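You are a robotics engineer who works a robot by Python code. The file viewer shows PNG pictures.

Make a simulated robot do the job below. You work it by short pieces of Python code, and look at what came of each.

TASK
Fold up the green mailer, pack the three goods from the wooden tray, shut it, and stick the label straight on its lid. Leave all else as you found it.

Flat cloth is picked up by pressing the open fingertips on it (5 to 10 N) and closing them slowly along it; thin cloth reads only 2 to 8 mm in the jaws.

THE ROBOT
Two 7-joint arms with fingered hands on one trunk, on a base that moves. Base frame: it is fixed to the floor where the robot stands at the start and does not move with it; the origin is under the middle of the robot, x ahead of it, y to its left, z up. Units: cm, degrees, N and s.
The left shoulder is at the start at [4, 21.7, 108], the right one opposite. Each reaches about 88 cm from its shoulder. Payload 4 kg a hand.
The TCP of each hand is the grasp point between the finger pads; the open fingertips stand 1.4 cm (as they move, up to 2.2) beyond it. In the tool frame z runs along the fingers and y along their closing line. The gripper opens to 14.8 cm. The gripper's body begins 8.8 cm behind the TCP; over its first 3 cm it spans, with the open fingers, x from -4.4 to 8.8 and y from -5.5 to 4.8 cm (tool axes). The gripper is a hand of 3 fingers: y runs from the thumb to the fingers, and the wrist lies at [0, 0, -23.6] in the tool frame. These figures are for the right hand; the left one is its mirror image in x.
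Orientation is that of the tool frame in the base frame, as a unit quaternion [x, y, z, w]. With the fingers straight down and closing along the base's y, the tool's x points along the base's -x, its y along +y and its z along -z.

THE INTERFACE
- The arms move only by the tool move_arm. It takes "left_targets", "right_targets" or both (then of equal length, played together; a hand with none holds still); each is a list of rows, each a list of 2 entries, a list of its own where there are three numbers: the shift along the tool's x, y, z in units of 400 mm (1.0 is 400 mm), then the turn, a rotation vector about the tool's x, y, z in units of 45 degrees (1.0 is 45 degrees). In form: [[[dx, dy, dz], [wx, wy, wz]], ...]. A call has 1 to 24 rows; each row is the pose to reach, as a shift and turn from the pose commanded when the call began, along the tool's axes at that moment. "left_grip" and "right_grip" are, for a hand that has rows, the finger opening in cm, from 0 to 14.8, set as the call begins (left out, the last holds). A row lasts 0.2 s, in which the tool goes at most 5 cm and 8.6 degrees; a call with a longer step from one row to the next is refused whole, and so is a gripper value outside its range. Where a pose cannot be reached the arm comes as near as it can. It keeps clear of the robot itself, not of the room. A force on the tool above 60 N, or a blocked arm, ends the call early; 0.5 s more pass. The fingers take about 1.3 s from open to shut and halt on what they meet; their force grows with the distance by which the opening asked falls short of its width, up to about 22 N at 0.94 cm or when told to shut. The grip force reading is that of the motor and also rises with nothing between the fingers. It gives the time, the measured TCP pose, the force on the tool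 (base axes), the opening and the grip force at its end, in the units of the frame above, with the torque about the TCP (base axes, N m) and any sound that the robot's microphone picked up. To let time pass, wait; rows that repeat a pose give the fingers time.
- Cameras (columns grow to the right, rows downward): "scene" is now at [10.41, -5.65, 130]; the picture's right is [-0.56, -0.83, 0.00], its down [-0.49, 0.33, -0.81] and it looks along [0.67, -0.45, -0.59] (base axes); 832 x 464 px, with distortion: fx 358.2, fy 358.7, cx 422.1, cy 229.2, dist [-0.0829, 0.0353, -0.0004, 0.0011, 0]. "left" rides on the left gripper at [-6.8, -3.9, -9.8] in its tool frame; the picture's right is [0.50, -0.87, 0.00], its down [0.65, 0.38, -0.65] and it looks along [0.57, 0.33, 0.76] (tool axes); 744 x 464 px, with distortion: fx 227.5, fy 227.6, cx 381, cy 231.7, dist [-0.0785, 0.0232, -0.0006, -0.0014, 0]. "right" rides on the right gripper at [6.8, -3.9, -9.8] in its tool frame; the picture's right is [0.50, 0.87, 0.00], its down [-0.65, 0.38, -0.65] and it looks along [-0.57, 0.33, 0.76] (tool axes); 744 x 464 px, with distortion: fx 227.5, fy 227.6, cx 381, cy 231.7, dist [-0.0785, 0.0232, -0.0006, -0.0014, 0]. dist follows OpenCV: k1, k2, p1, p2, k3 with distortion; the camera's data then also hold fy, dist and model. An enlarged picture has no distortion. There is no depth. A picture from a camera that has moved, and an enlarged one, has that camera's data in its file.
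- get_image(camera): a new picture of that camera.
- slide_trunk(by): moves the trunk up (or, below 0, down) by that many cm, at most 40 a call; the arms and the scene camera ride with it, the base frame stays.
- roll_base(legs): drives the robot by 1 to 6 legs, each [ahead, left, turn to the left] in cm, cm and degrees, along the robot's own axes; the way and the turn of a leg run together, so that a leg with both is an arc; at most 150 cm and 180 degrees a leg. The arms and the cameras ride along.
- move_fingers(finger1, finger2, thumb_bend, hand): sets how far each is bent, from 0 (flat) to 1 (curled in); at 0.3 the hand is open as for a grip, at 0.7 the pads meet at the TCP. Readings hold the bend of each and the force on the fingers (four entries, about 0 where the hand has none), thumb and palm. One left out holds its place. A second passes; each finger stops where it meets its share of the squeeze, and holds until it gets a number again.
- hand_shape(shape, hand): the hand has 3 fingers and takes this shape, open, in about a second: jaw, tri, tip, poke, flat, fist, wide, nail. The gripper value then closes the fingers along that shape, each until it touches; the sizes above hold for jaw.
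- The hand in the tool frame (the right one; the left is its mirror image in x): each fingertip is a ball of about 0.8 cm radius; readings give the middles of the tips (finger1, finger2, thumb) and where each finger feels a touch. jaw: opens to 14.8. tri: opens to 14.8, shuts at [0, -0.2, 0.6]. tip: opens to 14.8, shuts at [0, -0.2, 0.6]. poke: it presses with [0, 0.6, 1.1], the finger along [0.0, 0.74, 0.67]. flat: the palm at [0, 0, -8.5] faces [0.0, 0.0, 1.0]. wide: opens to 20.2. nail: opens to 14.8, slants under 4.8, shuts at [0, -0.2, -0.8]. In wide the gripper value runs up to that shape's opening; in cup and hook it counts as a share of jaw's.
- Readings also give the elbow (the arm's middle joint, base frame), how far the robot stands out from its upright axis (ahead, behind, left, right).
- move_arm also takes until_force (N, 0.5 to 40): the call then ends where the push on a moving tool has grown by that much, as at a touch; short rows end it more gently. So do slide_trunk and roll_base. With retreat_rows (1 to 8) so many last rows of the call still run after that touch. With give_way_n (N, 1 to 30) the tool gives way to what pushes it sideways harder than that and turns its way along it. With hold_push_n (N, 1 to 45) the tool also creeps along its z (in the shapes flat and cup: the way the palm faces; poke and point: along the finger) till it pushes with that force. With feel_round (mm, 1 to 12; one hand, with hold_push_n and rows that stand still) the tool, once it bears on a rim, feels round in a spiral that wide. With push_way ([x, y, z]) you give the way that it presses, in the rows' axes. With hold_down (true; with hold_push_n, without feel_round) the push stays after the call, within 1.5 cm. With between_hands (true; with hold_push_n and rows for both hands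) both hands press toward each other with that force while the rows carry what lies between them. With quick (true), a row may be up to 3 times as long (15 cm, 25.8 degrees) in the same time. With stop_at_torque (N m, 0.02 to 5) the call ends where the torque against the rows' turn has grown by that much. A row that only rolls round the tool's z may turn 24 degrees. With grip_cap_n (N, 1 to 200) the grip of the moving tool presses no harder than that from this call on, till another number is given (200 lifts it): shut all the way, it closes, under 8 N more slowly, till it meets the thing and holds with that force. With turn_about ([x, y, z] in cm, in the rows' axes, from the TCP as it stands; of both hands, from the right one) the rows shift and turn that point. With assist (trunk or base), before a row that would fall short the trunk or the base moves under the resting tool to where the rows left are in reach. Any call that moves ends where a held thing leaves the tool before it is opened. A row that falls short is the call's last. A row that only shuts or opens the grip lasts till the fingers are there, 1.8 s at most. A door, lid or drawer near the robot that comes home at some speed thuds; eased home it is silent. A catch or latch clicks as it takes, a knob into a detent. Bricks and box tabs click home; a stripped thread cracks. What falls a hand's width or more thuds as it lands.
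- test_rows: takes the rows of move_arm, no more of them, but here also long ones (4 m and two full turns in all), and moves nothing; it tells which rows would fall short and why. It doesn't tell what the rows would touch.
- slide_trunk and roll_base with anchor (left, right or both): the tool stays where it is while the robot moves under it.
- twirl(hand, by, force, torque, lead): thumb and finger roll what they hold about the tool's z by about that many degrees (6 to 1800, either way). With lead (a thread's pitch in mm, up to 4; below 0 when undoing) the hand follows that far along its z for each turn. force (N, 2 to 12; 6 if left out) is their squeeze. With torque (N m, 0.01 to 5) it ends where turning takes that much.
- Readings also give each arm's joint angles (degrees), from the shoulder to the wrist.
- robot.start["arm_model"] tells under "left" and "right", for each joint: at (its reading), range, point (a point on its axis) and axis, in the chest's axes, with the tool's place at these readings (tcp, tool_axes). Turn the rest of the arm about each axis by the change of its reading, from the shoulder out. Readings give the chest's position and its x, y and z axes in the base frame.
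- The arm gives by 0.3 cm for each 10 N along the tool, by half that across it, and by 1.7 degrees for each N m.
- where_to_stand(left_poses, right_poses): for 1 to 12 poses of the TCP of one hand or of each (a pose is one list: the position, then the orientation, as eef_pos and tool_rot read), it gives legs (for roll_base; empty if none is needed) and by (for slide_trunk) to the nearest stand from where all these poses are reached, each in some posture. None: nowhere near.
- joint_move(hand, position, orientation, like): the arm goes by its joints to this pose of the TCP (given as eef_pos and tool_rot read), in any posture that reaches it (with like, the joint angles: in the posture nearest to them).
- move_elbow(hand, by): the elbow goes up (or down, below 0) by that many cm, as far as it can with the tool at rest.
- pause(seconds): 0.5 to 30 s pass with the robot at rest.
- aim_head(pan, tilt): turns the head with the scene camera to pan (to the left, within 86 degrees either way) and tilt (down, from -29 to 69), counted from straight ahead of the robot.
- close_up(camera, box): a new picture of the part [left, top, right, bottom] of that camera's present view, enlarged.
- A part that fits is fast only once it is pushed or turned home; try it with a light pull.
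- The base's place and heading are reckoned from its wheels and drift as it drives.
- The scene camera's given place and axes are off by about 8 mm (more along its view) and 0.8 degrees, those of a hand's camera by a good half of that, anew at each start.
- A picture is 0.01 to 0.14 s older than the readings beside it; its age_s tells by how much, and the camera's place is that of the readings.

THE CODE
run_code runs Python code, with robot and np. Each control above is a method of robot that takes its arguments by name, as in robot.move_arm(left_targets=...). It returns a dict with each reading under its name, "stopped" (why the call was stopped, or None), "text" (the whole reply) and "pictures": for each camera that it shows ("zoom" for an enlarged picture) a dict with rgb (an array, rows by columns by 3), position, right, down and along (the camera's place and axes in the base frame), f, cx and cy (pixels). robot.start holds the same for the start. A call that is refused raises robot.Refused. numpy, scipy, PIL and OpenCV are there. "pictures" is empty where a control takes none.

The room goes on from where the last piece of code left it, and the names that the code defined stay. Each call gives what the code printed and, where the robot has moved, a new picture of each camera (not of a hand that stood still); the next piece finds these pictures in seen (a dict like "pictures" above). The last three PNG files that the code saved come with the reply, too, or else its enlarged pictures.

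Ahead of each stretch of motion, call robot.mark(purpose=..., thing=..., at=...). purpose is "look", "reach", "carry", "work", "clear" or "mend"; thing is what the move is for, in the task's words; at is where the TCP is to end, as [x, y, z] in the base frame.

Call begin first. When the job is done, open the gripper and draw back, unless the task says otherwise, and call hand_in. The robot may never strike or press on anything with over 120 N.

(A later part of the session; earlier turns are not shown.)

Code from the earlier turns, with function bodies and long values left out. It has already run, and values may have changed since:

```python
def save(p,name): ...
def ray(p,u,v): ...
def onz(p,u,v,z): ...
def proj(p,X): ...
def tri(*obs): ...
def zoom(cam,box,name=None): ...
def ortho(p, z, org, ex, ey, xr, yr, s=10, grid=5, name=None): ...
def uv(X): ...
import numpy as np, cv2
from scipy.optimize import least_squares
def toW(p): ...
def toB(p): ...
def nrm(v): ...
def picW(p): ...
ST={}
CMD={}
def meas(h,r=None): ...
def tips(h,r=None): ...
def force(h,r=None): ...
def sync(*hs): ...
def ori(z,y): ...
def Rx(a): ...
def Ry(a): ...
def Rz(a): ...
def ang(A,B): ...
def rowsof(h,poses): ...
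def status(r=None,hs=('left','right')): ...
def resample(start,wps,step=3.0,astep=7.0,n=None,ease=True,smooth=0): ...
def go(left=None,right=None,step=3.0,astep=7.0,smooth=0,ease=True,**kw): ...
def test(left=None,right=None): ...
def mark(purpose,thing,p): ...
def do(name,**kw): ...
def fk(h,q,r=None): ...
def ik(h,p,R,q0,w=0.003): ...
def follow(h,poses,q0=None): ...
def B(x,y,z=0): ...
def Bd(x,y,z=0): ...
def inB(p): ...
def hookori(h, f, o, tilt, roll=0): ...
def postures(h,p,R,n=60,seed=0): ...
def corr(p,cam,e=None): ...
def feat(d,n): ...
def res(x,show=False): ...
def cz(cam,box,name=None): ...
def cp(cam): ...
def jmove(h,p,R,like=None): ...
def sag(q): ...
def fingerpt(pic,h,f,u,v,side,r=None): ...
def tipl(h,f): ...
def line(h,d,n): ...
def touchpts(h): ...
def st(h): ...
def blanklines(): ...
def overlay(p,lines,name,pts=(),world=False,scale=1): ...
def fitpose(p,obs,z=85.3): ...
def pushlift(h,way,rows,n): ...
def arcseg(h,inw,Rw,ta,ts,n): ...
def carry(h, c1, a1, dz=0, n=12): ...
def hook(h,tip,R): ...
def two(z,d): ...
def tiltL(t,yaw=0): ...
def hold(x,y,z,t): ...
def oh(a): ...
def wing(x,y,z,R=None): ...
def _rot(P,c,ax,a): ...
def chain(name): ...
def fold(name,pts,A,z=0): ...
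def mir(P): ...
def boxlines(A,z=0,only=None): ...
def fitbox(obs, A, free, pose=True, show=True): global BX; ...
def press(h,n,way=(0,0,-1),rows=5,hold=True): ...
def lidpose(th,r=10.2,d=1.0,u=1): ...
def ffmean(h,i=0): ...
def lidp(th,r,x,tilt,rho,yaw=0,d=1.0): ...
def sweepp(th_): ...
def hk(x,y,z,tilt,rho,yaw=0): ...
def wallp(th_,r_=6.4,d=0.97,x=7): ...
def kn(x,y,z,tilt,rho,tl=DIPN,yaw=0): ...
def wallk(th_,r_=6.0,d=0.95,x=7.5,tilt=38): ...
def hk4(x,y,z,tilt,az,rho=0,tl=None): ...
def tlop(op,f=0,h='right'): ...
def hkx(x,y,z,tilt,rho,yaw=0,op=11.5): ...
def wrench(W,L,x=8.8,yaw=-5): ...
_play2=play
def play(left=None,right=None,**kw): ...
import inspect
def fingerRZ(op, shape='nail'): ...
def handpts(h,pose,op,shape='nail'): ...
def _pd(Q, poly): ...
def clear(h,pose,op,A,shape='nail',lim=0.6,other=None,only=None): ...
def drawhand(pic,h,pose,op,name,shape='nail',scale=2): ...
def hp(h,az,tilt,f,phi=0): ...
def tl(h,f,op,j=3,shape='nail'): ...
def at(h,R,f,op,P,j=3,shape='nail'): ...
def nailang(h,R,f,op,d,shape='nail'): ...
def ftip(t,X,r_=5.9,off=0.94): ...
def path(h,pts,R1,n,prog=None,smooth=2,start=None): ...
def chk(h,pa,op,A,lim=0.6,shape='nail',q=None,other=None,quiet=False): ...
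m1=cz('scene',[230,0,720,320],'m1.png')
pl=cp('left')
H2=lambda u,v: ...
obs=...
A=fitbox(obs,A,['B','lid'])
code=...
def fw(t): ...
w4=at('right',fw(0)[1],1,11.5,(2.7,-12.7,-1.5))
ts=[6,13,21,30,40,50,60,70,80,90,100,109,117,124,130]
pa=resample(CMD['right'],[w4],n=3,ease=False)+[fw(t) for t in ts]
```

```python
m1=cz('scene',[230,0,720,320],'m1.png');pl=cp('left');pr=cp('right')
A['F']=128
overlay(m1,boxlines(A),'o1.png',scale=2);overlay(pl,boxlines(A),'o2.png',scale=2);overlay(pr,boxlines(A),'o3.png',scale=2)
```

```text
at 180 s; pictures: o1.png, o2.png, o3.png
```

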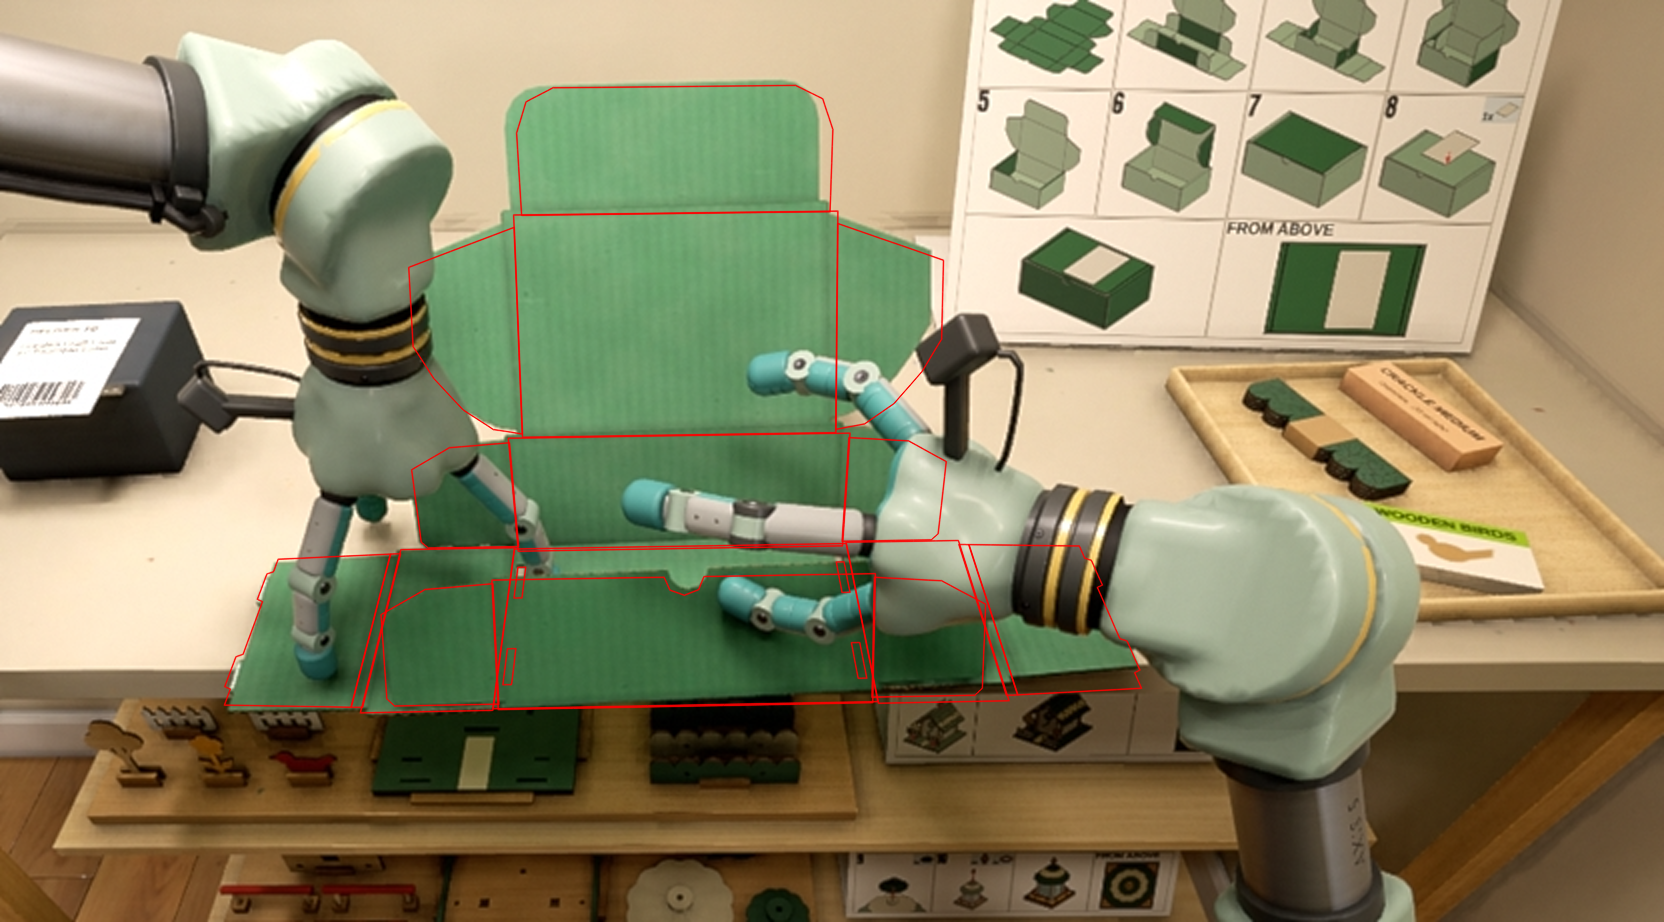

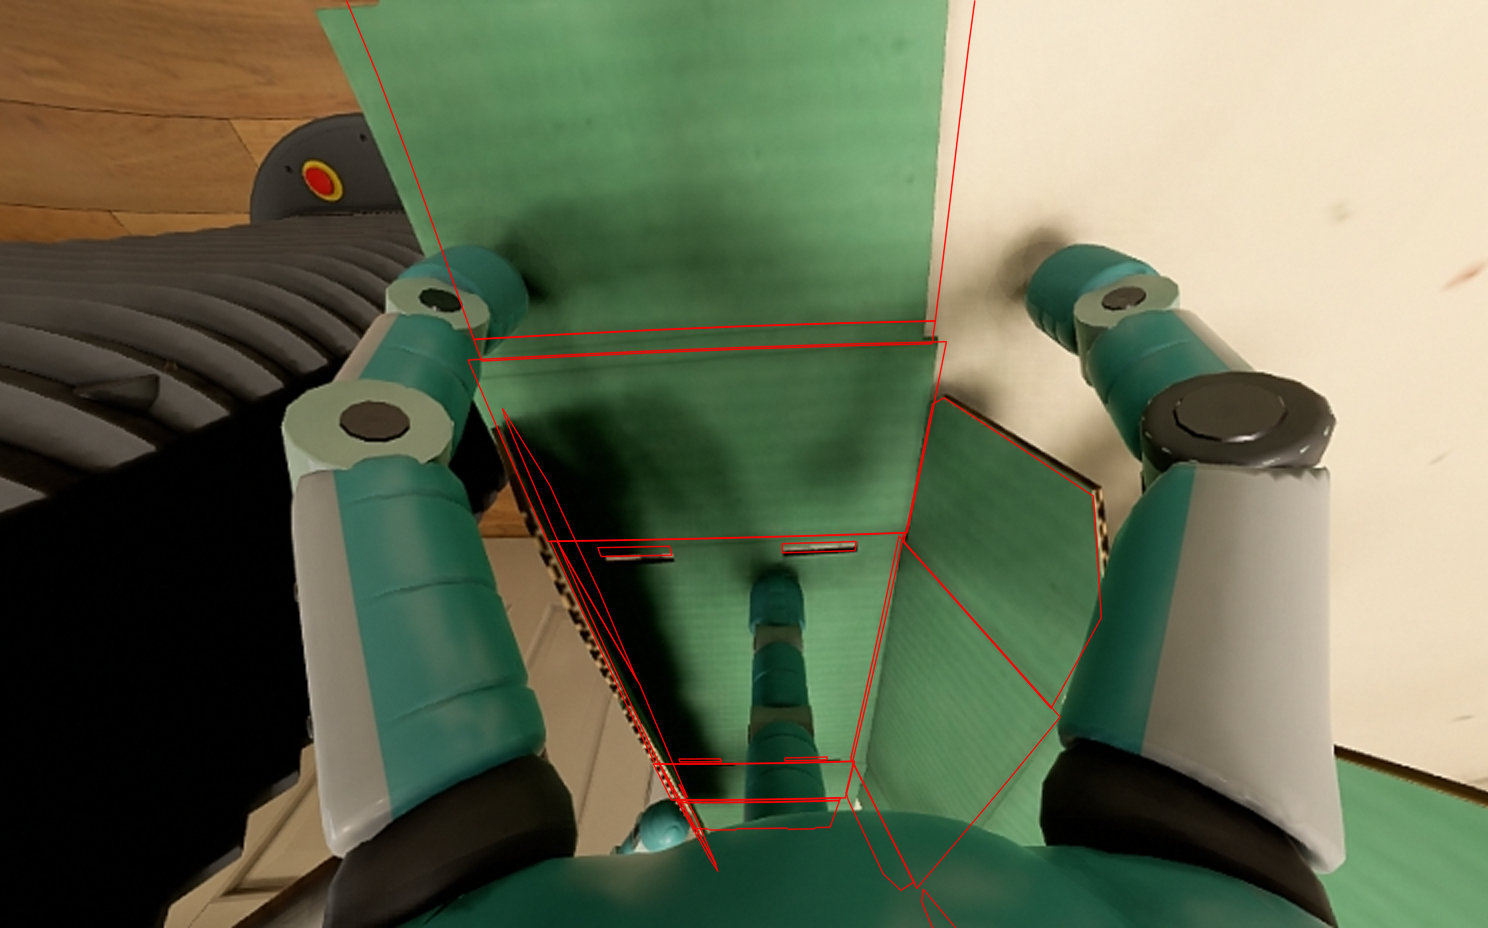

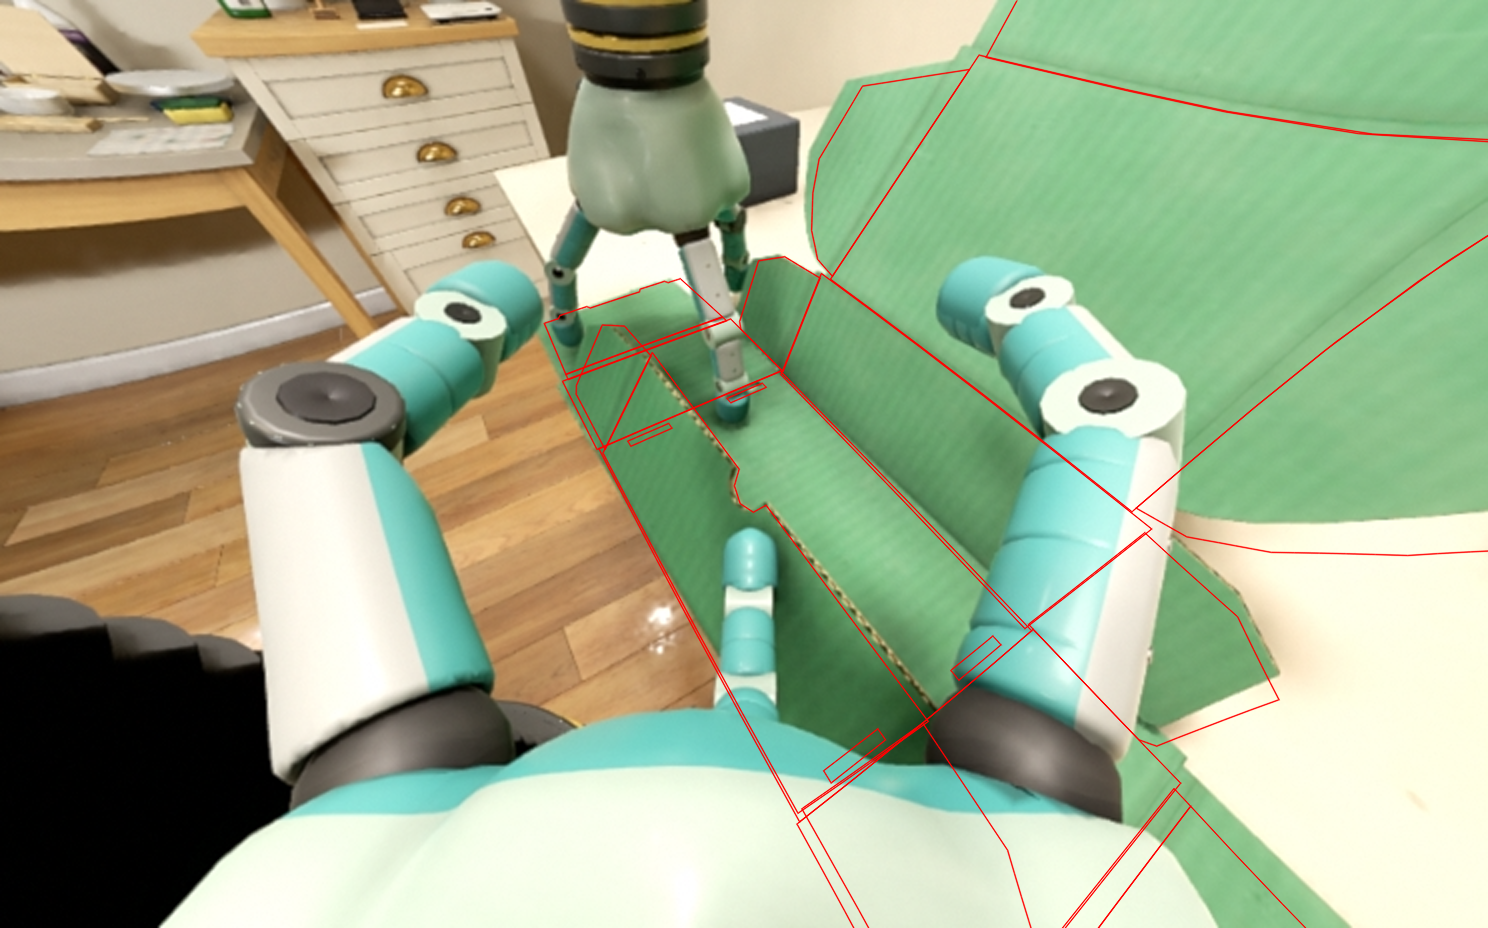

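```python
obs=[(m1,'bR',(26.03,-6.08),H2(1134,672)),(m1,'bL',(-26.03,-6.08),H2(226,711)),(m1,'wR',(16.15,24.2),H2(931,250)),(m1,'tuck',(0,33.8),H2(662,83)),(m1,'F',(0,-13),H2(684,591)),
(pl,'bL',(-26.03,-6.08),H2(317,10)),(pl,'base',(-10.22,3.54),H2(819,548)),(pl,'base',(-10.22,-3.54),H2(639,557)),(pl,'sL',(-18.25,6.82),H2(938,339)),(pl,'eBL',(-16.81,12.21),H2(1098,489)),
(pr,'eBR',(16.81,12.21),H2(1276,672)),(pr,'sR',(18.25,6.82),H2(1186,758)),(pr,'wL',(-16.15,24.2),H2(847,79)),(pr,'F',(1.1,-14.02),H2(772,503))]
A=fitbox(obs,A,['B','lid','F'])
tp=inB(tips('right'))[1];print(tp)
v=tp[1:]-[-6.7,-0.14];w=np.radians(A['F']);r_=-v[0]*np.cos(w)+v[1]*np.sin(w);off=-v[0]*np.sin(w)-v[1]*np.cos(w);print(r_,off)
p0,R0=CMD['right']
def arc(t): return (p0+Bd(*(np.array(ftip(t,0,r_,off))-ftip(A['F'],0,r_,off))),R0)
play(right=[arc(t) for t in np.linspace(A['F'],140,6)[1:]],until_force=4)
st(['left','right'])
tp=inB(tips('right'))[1];v=tp[1:]-[-6.7,-0.14];print('wall',np.degrees(np.arctan2(v[1],-v[0])+np.arcsin(off/np.linalg.norm(v))))
```

```text
pose [ 0.96 32.18  3.42] {'B': 68.2, 'lid': -15.2, 'F': 125.5} res [0.3  0.12 0.08 0.26 0.17 0.46 0.1  0.16 0.14 0.3  0.34 0.18 0.22 0.03]
[ 2.42 -4.06  5.49]
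6.116707499857679 1.1255388116550513
!! ["stopped in row 5 (right hand): the force on the tool changed by as much as was asked; the commanded pose now lies on the row's line, as far along as the tool got"]
t 182.2 stop: stopped in row 5 (right hand): the force on the tool changed by as much as was asked; the  []
  left B [-16.26   2.33   1.91] err [0.29 0.14 0.09] F [ 2.86  0.13 25.5 ] ff [0.0, 25.6, 0.0, 0.0, 0.0, 0.1] open 13.57
    tips [[-20.56, -4.01, 1.66], [-8.7, 1.86, 0.77], [-19.56, 9.06, 1.56]] touch [None, [-8.2, 1.89, 0.11], None] q [114.0, 23.0, -125.0, 89.0, -92.0, 84.0, 61.0]
  right B [ 2.19 -2.76 11.1 ] err [0. 0. 0.] F [-1.22 -1.83  4.4 ] ff [0.1, 4.8, 0.1, 0.0, 0.0, 0.1] open 11.51
    tips [[4.33, 2.66, 14.13], [2.69, -3.28, 4.52], [-2.01, -6.77, 14.18]] touch [None, [2.42, -2.47, 3.94], None] q [30.0, 18.0, -12.0, 128.0, -141.0, 83.0, -94.0]
wall 137.4746715520433
at 182 s; pictures: scene, right
```

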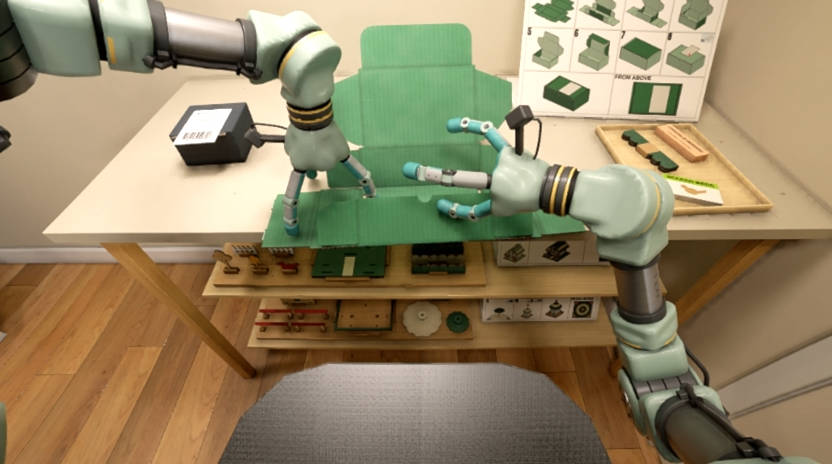

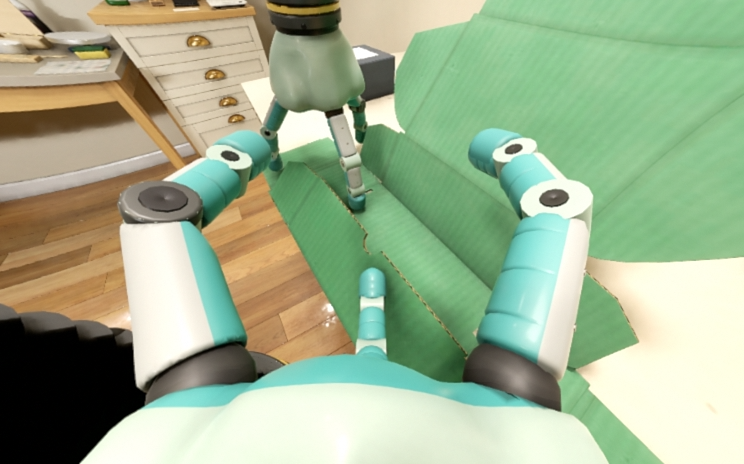

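```python
A['F']=78
def two(h,P1,P2,pitch,shape='jaw',fs=(0,1),third=None):
    # tips of f1,f2 at P1,P2 (box frame); the hand comes from its own side, pitched down; thumb on top
    P1=np.array(P1,float);P2=np.array(P2,float);sx=1 if h=='right' else -1
    x=nrm(Bd(*(P1-P2)))*sx;z=Bd(-sx*np.cos(np.radians(pitch)),0,-np.sin(np.radians(pitch)));z=nrm(z-x*(x@z));R=np.stack([x,np.cross(z,x),z],1)
    op=2*np.linalg.norm(P1-P2)/np.sqrt(3)-1.6
    return at(h,R,0,op,P1,shape=shape),op
Ps,op=two('right',(20.0,9.9,3.8),(20.0,-8.95,3.7),15);print(op,Ps[1].round(2))
p0,R0=CMD['right']
ts=[131,120,107,94,82]
pa1=[(arc(t)[0]-arc(137.5)[0]+p0+Bd(0.25*(i+1)**1.7,0,0),R0) for i,t in enumerate(ts)]
pa2=path('right',[pa1[-1][0]+Bd(5,-1.2,0.3),Ps[0]+Bd(-0.5,-5,2.5),Ps[0]],Ps[1],13,prog=(0.1,1),smooth=2,start=pa1[-1])
chk('right',pa1+pa2,11.5,[dict(A,F=t) for t in ts]+[A]*13,lim=0.7)
for o in(14.8,17,20.2):print(o,clear('right',Ps,o,A,'jaw',lim=1.0))
print(ST['r']['right_bend'],ST['r']['left_bend'])
```

```text
20.166411432908887 [[-0.06  0.26 -0.96]
 [ 1.    0.02 -0.06]
 [ 0.01 -0.97 -0.26]]
  r 0 [ 2.4 -3.3 11.5] 0.0 {'f2>F': (0.19, 'tip', 'out')}
  r 1 [ 3.  -4.4 12. ] 0.0 {'f2>F': (0.26, 'tip', 'out')}
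  r 2 [ 3.8 -5.8 12.3] 0.0 {'f2>F': (0.33, 'tip', 'out')}
  r 3 [ 4.8 -7.2 12.3] 0.0 {'f2>F': (0.4, 'tip', 'out')}
  r 4 [ 6.  -8.5 12. ] 0.0 {'f2>F': (0.45, 'tip', 'out')}
  r 5 [ 7.1 -8.7 12.1] 0.0 {'f2>F': (0.28, 'tip', 'out')}
  r 12 [15.9 -5.3 11.3] 0.0 {'f2>eFR': (0.34, 'tip', 'out')}
  r 13 [16.7 -4.1 10.9] 0.0 {'f2>eFR': (-0.07, 'tip', 'out')}
  r 14 [17.1 -2.7 10.3] 0.0 {'f2>eFR': (-0.19, 'tip', 'in')}
  r 15 [17.3 -1.5  9.7] 0.0 {'f2>eFR': (0.43, 'tip', 'in')}
right end q [  50.   33.  -16.   72. -106.  119. -105.] worst 0.0 elbow [41.  9. 90.]
14.8 {'f2>eFR': (0.59, 'tip', 'in'), 'f1>eBR': (0.53, 'tip', 'in')}
17 {}
20.2 {}
[0.39, 0.39, 0.39] [0.33, 0.33, 0.34]
at 182 s; pictures: none, as the robot has not moved
```

```python
pa1=pa1+[(pa1[-1][0]+Bd(1.5,-1.0,0.2),R0)]
Ps,op=two('right',(18.6,9.9,3.8),(18.6,-8.95,3.7),15)
pa2=path('right',[pa1[-1][0]+Bd(5,1.0,1.0),Ps[0]+Bd(0.3,-3.5,3.0),Ps[0]],Ps[1],13,prog=(0.0,0.95),smooth=2,start=pa1[-1])
for o in(11.5,14.8,17,20.2):print(o,clear('right',pa1[-1],o,A,'jaw',lim=1.0))
chk('right',pa2,20.2,A,lim=0.9,shape='jaw',q=follow('right',pa1)[0])
for P_ in pa2[::2]: print(np.round([inB(P_[0]+P_[1]@tl('right',f,20.2,3,'jaw')) for f in(0,1)],1).tolist())
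```

```text
11.5 {'f2>F': (0.98, 'tip', 'out')}
14.8 {}
17 {}
20.2 {}
right end q [  49.   32.  -15.   74. -107.  118. -103.] worst 0.0 elbow [40.  9. 89.]
[[13.8, -1.2, 17.5], [11.1, -11.7, 2.1]]
[[15.9, 0.4, 16.3], [13.2, -12.7, 2.9]]
[[17.7, 2.3, 14.4], [15.3, -13.0, 3.7]]
[[18.9, 4.8, 11.9], [16.9, -12.3, 4.1]]
[[19.5, 7.0, 9.1], [18.3, -11.2, 4.5]]
[[19.0, 8.7, 5.6], [18.6, -10.2, 4.4]]
[[18.6, 9.9, 3.8], [18.6, -9.0, 3.7]]
at 182 s; pictures: none, as the robot has not moved
```

```python
mark('reach','green mailer: right ears',Ps[0])
play(right=pa1)
do('hand_shape',shape='wide',hand='right');print(ST['r']['right_fingertips'],ST['r']['right_bend'],ST['r']['right_opening'])
play(right=pa2)
st(['left','right'])
m1=cz('scene',[230,0,720,320],'m1.png');pl=cp('left');pr=cp('right')
overlay(m1,boxlines(A),'o1.png',scale=2);overlay(pr,boxlines(A),'o3.png',scale=2)
```

```text
[[9.56, 5.57, -1.07], [-9.44, 5.53, -1.05], [-0.04, -10.82, -1.26]] [0.03, 0.05, 0.0] 20.12
t 188.7 stop:  []
  left B [-16.2    2.31   1.88] err [0.35 0.13 0.06] F [ 2.75 -1.17 26.6 ] ff [0.0, 26.3, 0.0, 0.0, 0.1, 0.0] open 13.52
    tips [[-20.51, -4.02, 1.63], [-8.82, 1.79, 0.76], [-19.5, 9.04, 1.53]] touch [None, [-8.26, 1.78, 0.01], None] q [114.0, 23.0, -125.0, 90.0, -92.0, 84.0, 61.0]
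  right B [15.83  0.46  8.43] err [-0.21  0.01 -0.27] F [-0.38  0.16  0.  ] ff [0.0, 0.0, 0.1, 0.0, 0.0, 0.0] open 20.0
    tips [[18.31, 10.05, 3.38], [18.27, -8.96, 3.46], [14.33, 0.42, 19.26]] touch [None, None, None] q [48.0, 32.0, -16.0, 77.0, -106.0, 116.0, -101.0]
at 189 s; pictures: scene, right, m1.png, o1.png, o3.png
```

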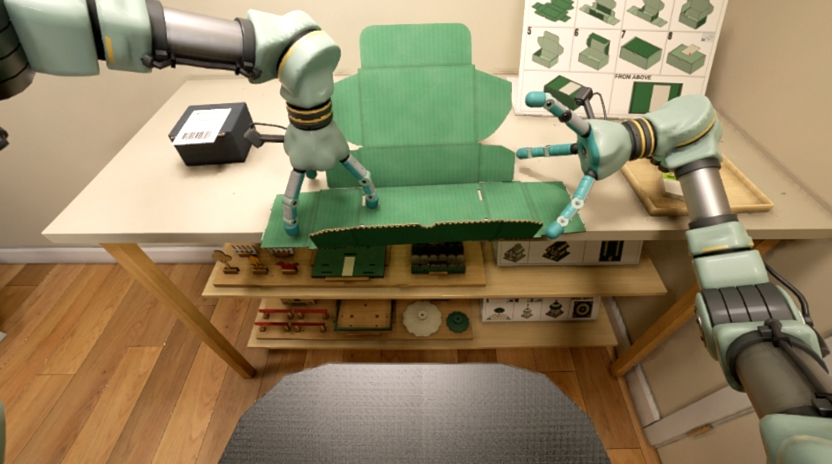

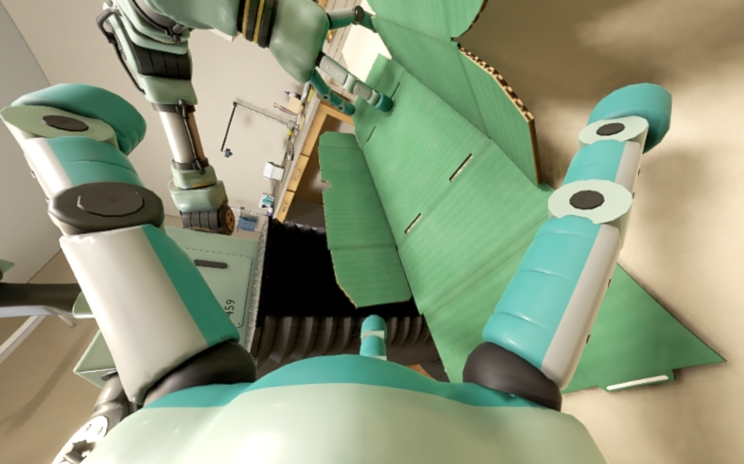

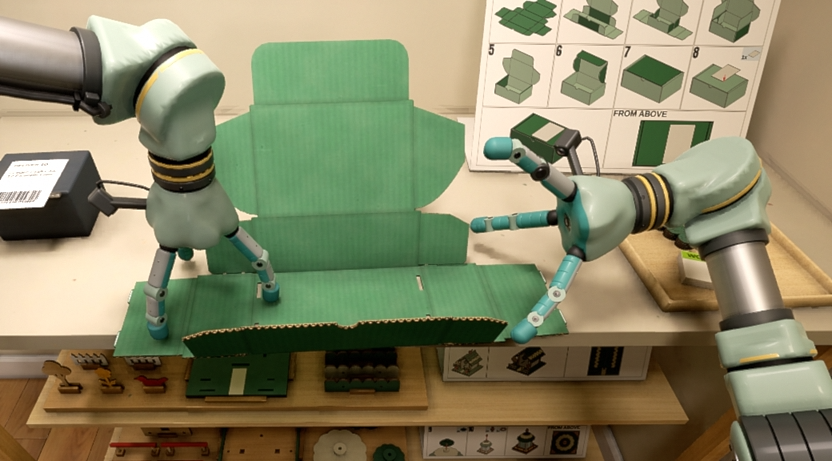

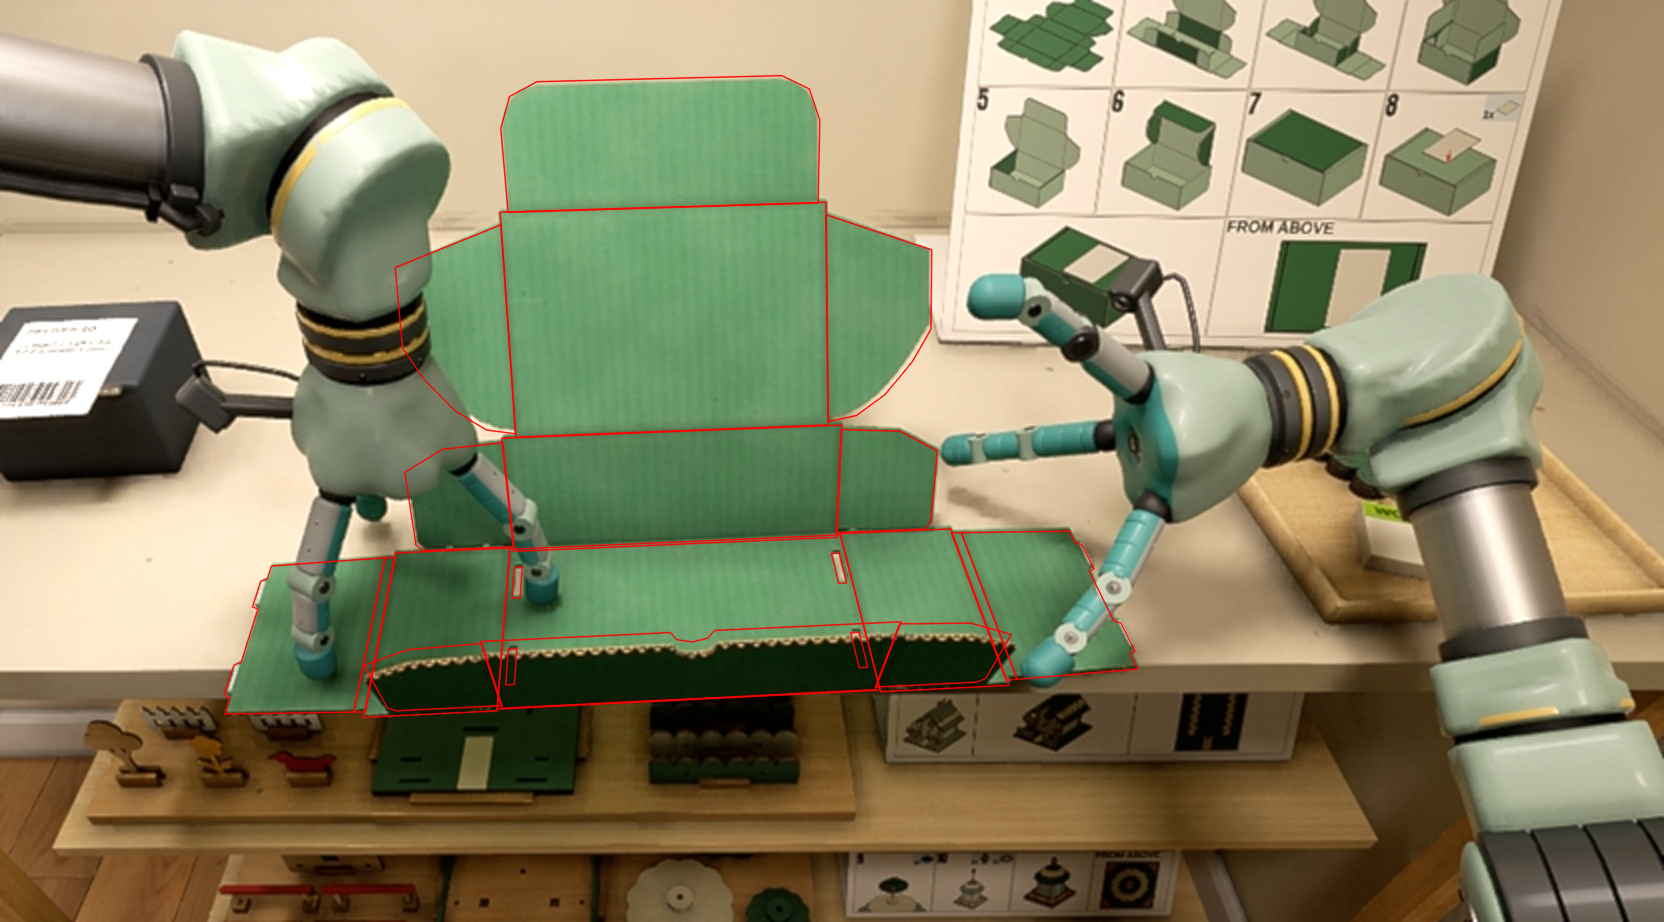

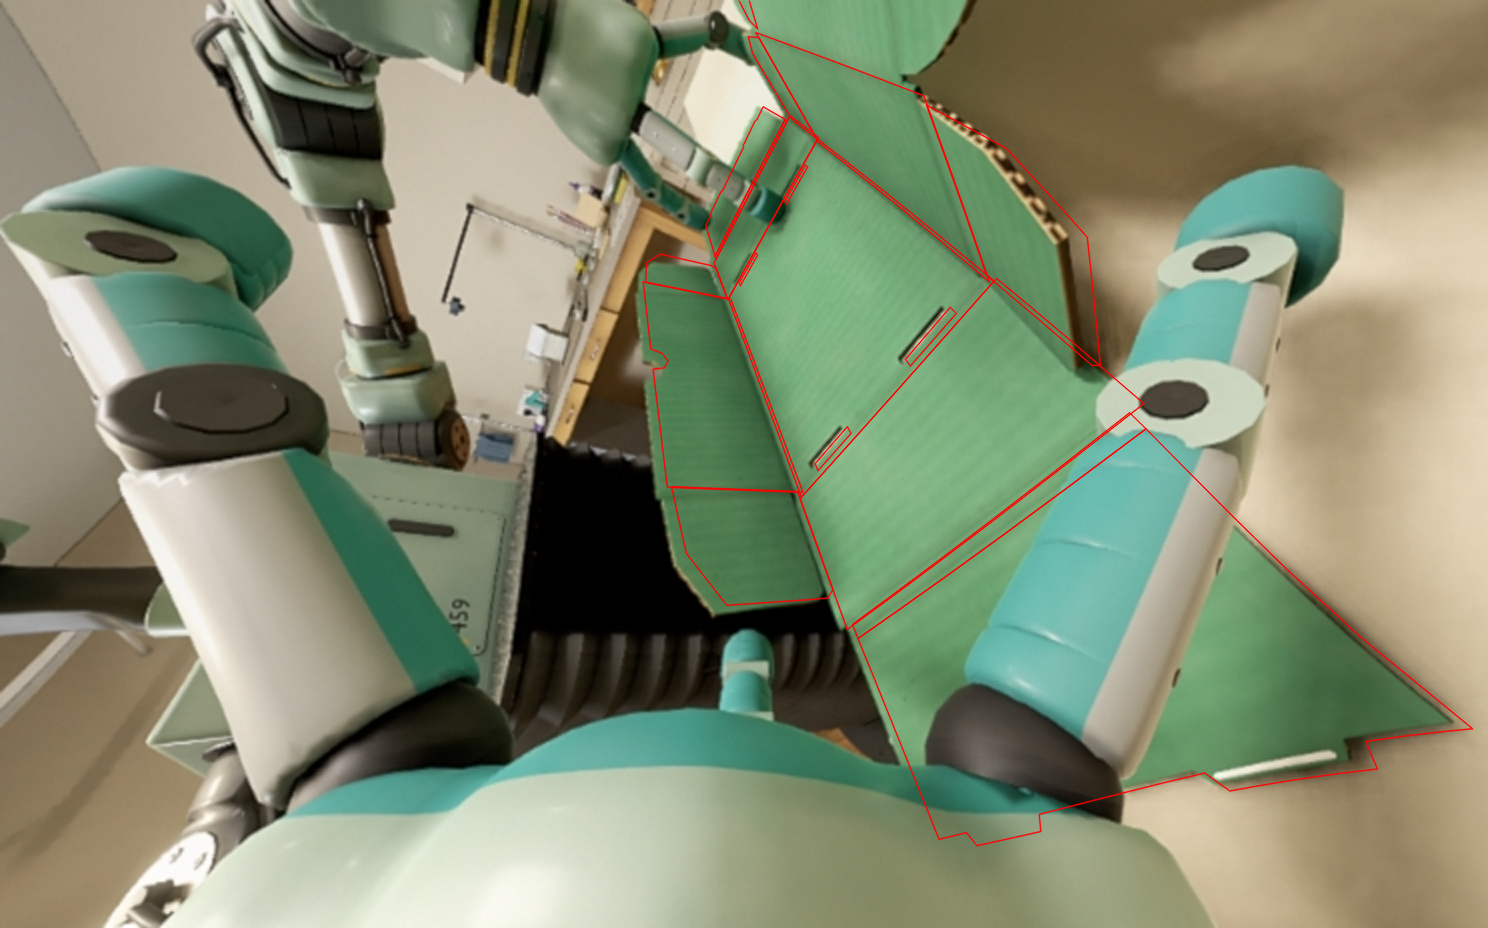

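```python
obs=[(m1,'bR',(26.03,-6.08),H2(1136,667)),(m1,'bR',(26.03,6.08),H2(1069,531)),(m1,'bL',(-26.03,-6.08),H2(226,712)),(m1,'wR',(16.15,24.2),H2(931,249)),(m1,'F',(0,-13,-.14),H2(695,655)),(m1,'eFR',(16.81,-12.21,-.14),H2(1013,648)),(m1,'eFL',(-16.81,-12.21,-.14),H2(368,681)),(m1,'eBR',(16.81,12.21),H2(936,451)),
(m1,'base',(10.22,3.54),H2(839,567)),(pr,'base',(10.22,3.54),H2(922,334)),(pr,'base',(10.22,-3.54),H2(827,447)),(pr,'bR',(26.03,6.08),H2(1453,719)),(pr,'eBR',(16.81,12.21),H2(1056,243)),(pr,'eFR',(16.81,-12.21),H2(716,612))]
A=fitbox(obs,A,['B','lid','F'])
sync('right');print(inB(tips('right')).round(2))
def earpt(n,W,E,rho,hh):
    sx=1 if n[2]=='R' else -1;sy=1 if n[1]=='B' else -1
    return fold(n,[(sx*(10.55+rho),sy*(6.7+hh),-0.14-0.97)],{'B':W,'F':W,n:E})[0]
def earsolve(n,W0,P,tau=0.063,k=0.0034):
    def f(x):
        W,E,rho,hh=x;return np.r_[earpt(n,W,E,rho,hh)-P,0.1*(W-W0-tau/max(rho,.5)*hh*np.cos(np.radians(E))/k)]
    sx=1 if n[2]=='R' else -1
    E0=np.degrees(np.arctan2(7.5-abs(P[1]),sx*P[0]-10.55))
    return least_squares(f,[W0,E0,4,3]).x.round(1)
print(earpt('eBR',A['B']-9,139,4.8,2.5),earpt('eFR',A['F']-9,139,4.8,2.5))
for X,y1,y2 in((14.3,8.5,-8),(14,6.5,-6),(13.8,4.55,-4.2),(12,4.55,-4.2),(10,4.55,-4.2),(8.5,4.55,-4.2),(7.5,4.55,-4.2)):
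    print(X,earsolve('eBR',A['B'],np.array([X,y1,3.8])),earsolve('eFR',A['F'],np.array([X,y2,3.7])))
```

```text
pose [ 0.87 32.09  3.5 ] {'B': 72.2, 'lid': -19.0, 'F': 71.5} res [0.15 0.09 0.31 0.14 0.23 0.03 0.41 0.15 0.15 0.27 0.19 0.11 0.3  0.26]
[[18.42 10.11  3.38]
 [18.36 -8.9   3.46]
 [14.43  0.49 19.26]]
[7.56 4.36 3.84] [ 7.56 -4.41  3.87]
14.3 [ 89.9 -12.    4.    3.9] [89.9 -4.9  3.8  3.8]
14 [93.5 15.7  3.3  3.9] [90.2 27.2  3.4  3.8]
13.8 [82.1 52.8  4.1  3.6] [79.  56.7  4.4  3.3]
12 [74.9 81.4  3.3  3.2] [73.5 82.3  3.6  3. ]
10 [ 66.2 114.4   3.5   2.7] [ 66.6 112.8   3.7   2.5]
8.5 [ 64.2 132.7   4.1   2.6] [ 64.8 130.5   4.3   2.4]
7.5 [ 64.1 141.6   4.7   2.6] [ 64.6 139.3   4.9   2.4]
at 189 s; pictures: none, as the robot has not moved
```

```python
Pa,_=two('right',(16.1,9.45,3.2),(16.1,-9.45,3.2),15)
Pb,opb=two('right',(13.8,4.4,3.75),(13.8,-4.4,3.75),15)
Pc,_=two('right',(7.7,4.4,3.8),(7.7,-4.4,3.8),15)
print(opb,inB(Pa[0]),inB(Pb[0]),inB(Pc[0]))
print(clear('right',Pa,20.2,A,'jaw',1.0),clear('right',Pb,opb,dict(A,B=81,F=80,eBR=55,eFR=55),'jaw',1.0),clear('right',Pc,opb,dict(A,B=64,F=64,eBR=138,eFR=138),'jaw',1.0))
mark('work','green mailer: right ears',Pc[0])
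p0,R0=CMD['right']
play(right=[(p0*0.7+Pa[0]*0.3+Bd(0,-0.4,0),Pa[1]),(p0*0.25+Pa[0]*0.75+Bd(0,-0.15,0),Pa[1]),Pa])
play(right=resample(Pa,[Pb],n=3,ease=False)+[Pb]+resample(Pb,[Pc],n=7),rg=opb)
st(['left','right']);print(ST['r']['right_fingertips'],ST['r']['right_bend'])
A.update(B=64,F=64,eBR=136,eFR=136)
m1=cz('scene',[230,0,720,320],'m1.png');pl=cp('left');pr=cp('right')
overlay(m1,boxlines(A),'o1.png',scale=2);overlay(pr,boxlines(A),'o3.png',scale=2)
```

```text
8.561364737737415 [13.53 -0.    8.16] [13.72 -0.    6.36] [ 7.62 -0.    6.41]
{'f2>eFR': (0.22, 'dist', 'out'), 'f1>eBR': (0.27, 'dist', 'out')} {'f2>eFR': (0.04, 'tip', 'out'), 'f1>eBR': (0.07, 'tip', 'out')} {'f2>eFR': (-0.03, 'tip', 'out'), 'f1>eBR': (-0.03, 'tip', 'out')}
t 192.8 stop:  []
  left B [-16.06   2.42   1.89] err [0.39 0.13 0.07] F [ 4.03 -1.38 25.8 ] ff [0.0, 26.5, 0.1, 0.0, 0.1, 0.0] open 13.5
    tips [[-20.38, -3.9, 1.64], [-8.68, 1.89, 0.77], [-19.34, 9.16, 1.54]] touch [None, [-8.2, 1.89, -0.03], None] q [114.0, 23.0, -125.0, 90.0, -92.0, 84.0, 61.0]
  right B [7.84 0.04 6.37] err [ 0.22  0.04 -0.04] F [4.82 0.31 0.3 ] ff [2.4, 1.7, 0.0, 0.1, 0.0, 0.0] open 18.25
    tips [[9.8, 8.83, 1.55], [9.81, -8.98, 1.46], [5.28, 0.02, 14.42]] touch [[14.96, 4.09, 5.96], [14.99, -4.09, 5.88], None] q [44.0, 24.0, -16.0, 85.0, -110.0, 108.0, -91.0]
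[[8.76, 5.21, -0.57], [-9.05, 5.21, -0.68], [0.02, -8.44, 0.36]] [0.13, 0.11, 0.17]
at 193 s; pictures: scene, right, m1.png, o1.png, o3.png
```

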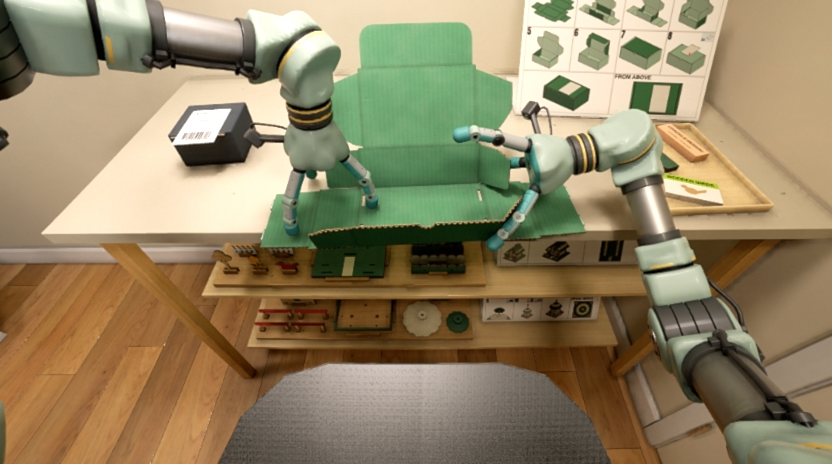

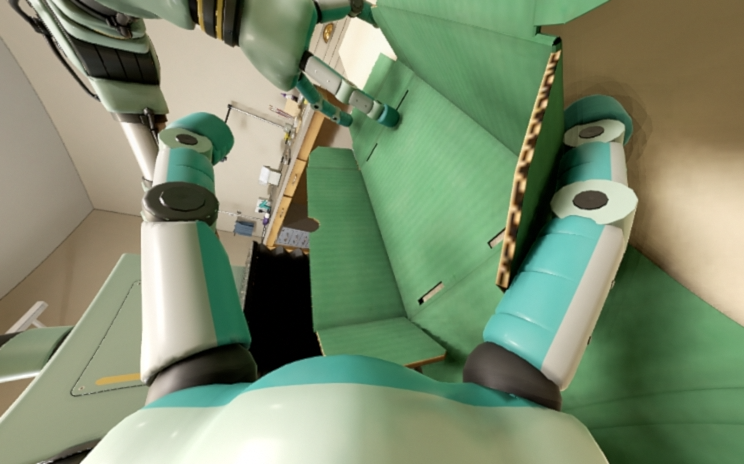

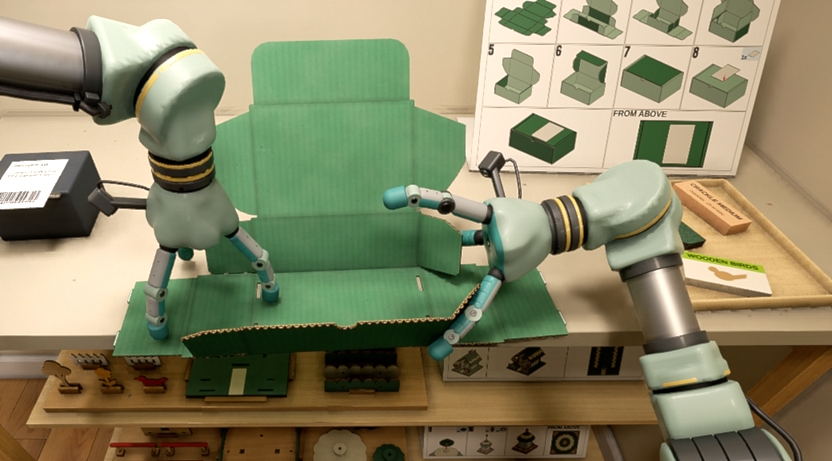

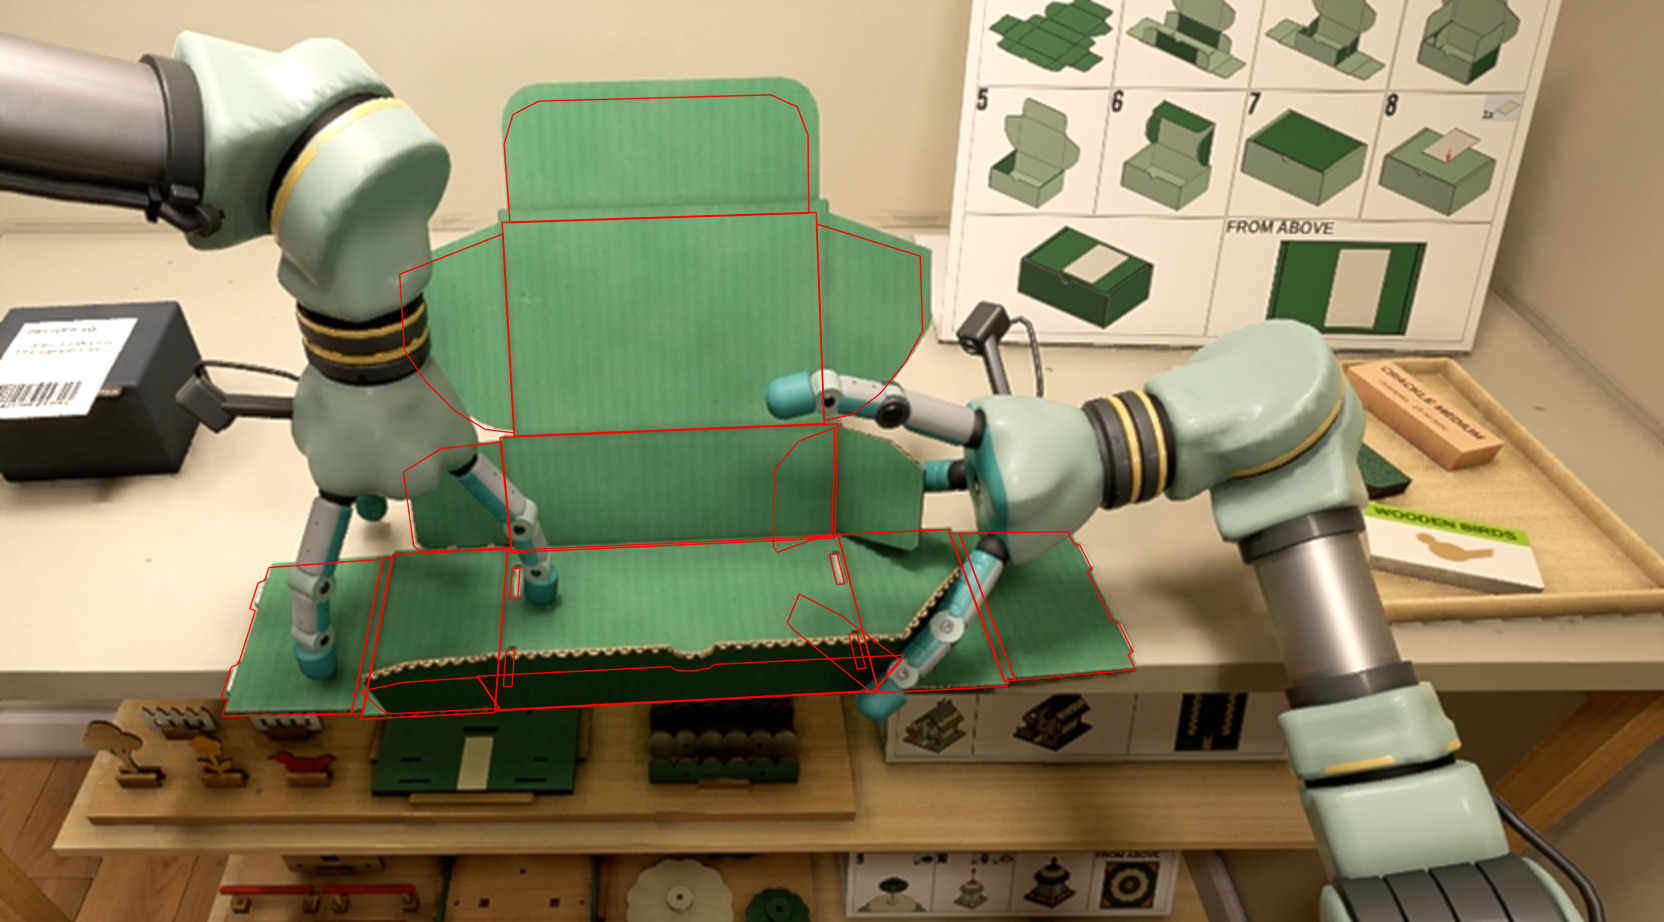

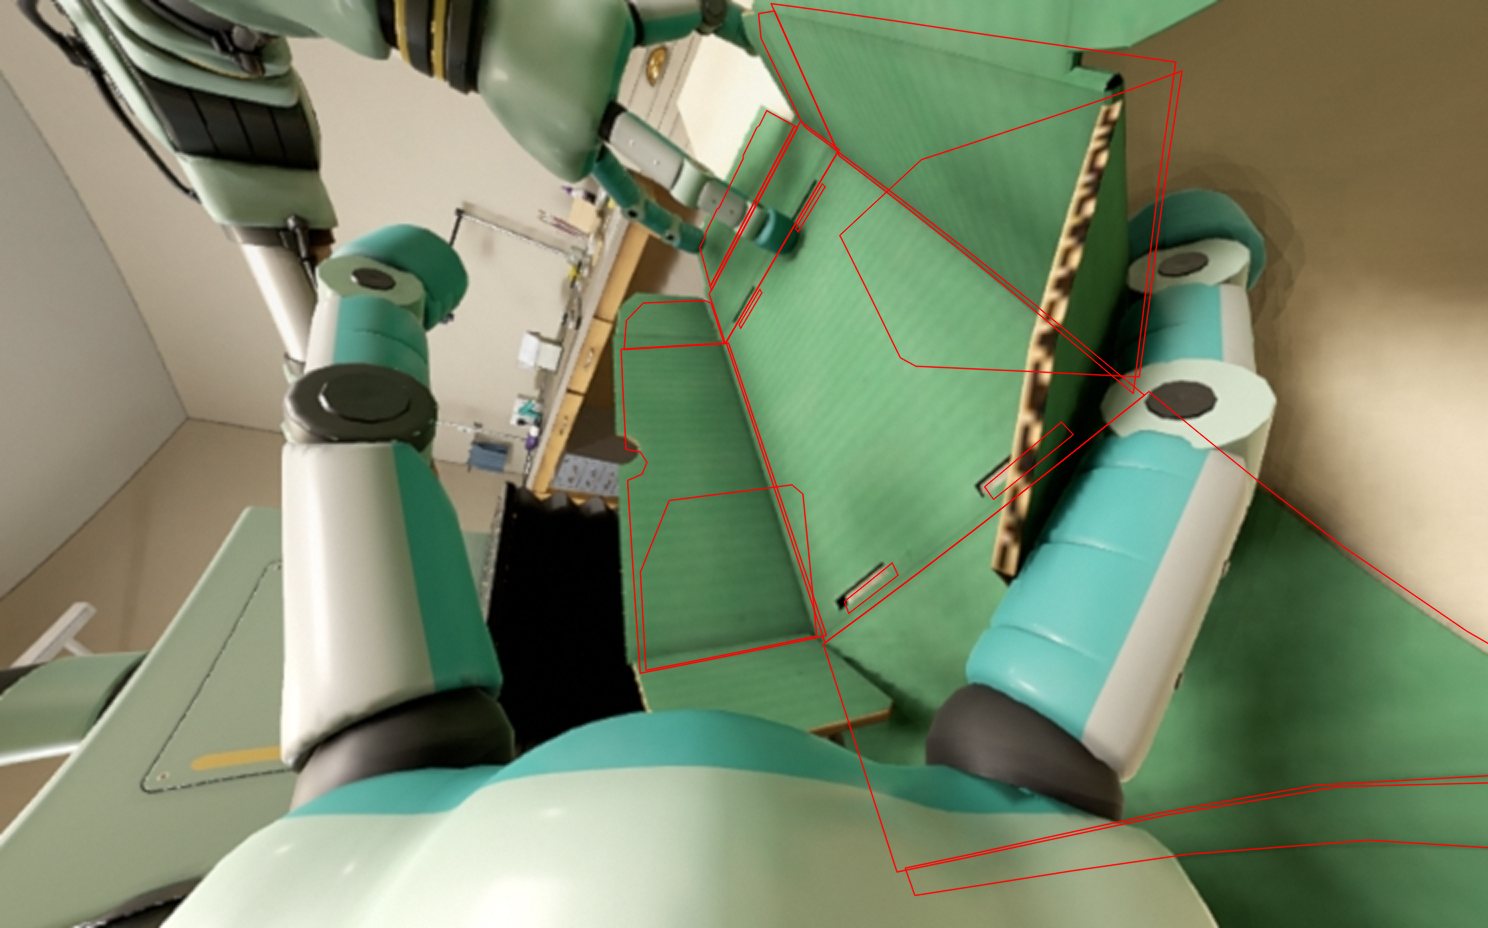

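```python
print(ST['r']['text'])
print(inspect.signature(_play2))
```

```text
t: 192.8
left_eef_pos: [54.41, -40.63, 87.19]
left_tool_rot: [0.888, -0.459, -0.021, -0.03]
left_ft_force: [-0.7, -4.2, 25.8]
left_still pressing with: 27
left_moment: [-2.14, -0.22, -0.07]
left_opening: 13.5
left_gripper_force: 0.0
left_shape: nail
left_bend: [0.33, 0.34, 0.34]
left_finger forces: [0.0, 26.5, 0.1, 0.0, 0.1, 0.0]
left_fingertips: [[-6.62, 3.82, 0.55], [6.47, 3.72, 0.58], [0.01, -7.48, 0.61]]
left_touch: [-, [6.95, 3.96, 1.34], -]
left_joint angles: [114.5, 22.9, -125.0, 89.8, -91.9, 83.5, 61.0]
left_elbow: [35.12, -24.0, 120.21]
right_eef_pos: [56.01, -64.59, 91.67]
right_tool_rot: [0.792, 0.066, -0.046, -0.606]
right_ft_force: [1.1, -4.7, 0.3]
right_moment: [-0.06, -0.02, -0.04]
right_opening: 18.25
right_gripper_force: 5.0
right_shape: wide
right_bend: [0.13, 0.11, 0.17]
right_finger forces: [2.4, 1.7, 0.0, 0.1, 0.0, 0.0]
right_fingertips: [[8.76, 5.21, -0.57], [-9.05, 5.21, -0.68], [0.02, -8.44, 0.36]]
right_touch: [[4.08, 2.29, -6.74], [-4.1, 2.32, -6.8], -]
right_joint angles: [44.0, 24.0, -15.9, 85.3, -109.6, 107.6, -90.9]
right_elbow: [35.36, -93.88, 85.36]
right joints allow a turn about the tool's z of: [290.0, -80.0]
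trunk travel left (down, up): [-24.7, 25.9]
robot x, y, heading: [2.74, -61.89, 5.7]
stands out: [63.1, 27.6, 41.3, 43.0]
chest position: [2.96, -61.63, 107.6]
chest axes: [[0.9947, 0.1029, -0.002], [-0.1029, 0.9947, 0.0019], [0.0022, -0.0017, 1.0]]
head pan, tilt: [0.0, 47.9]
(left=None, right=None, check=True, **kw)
at 193 s; pictures: none, as the robot has not moved
```

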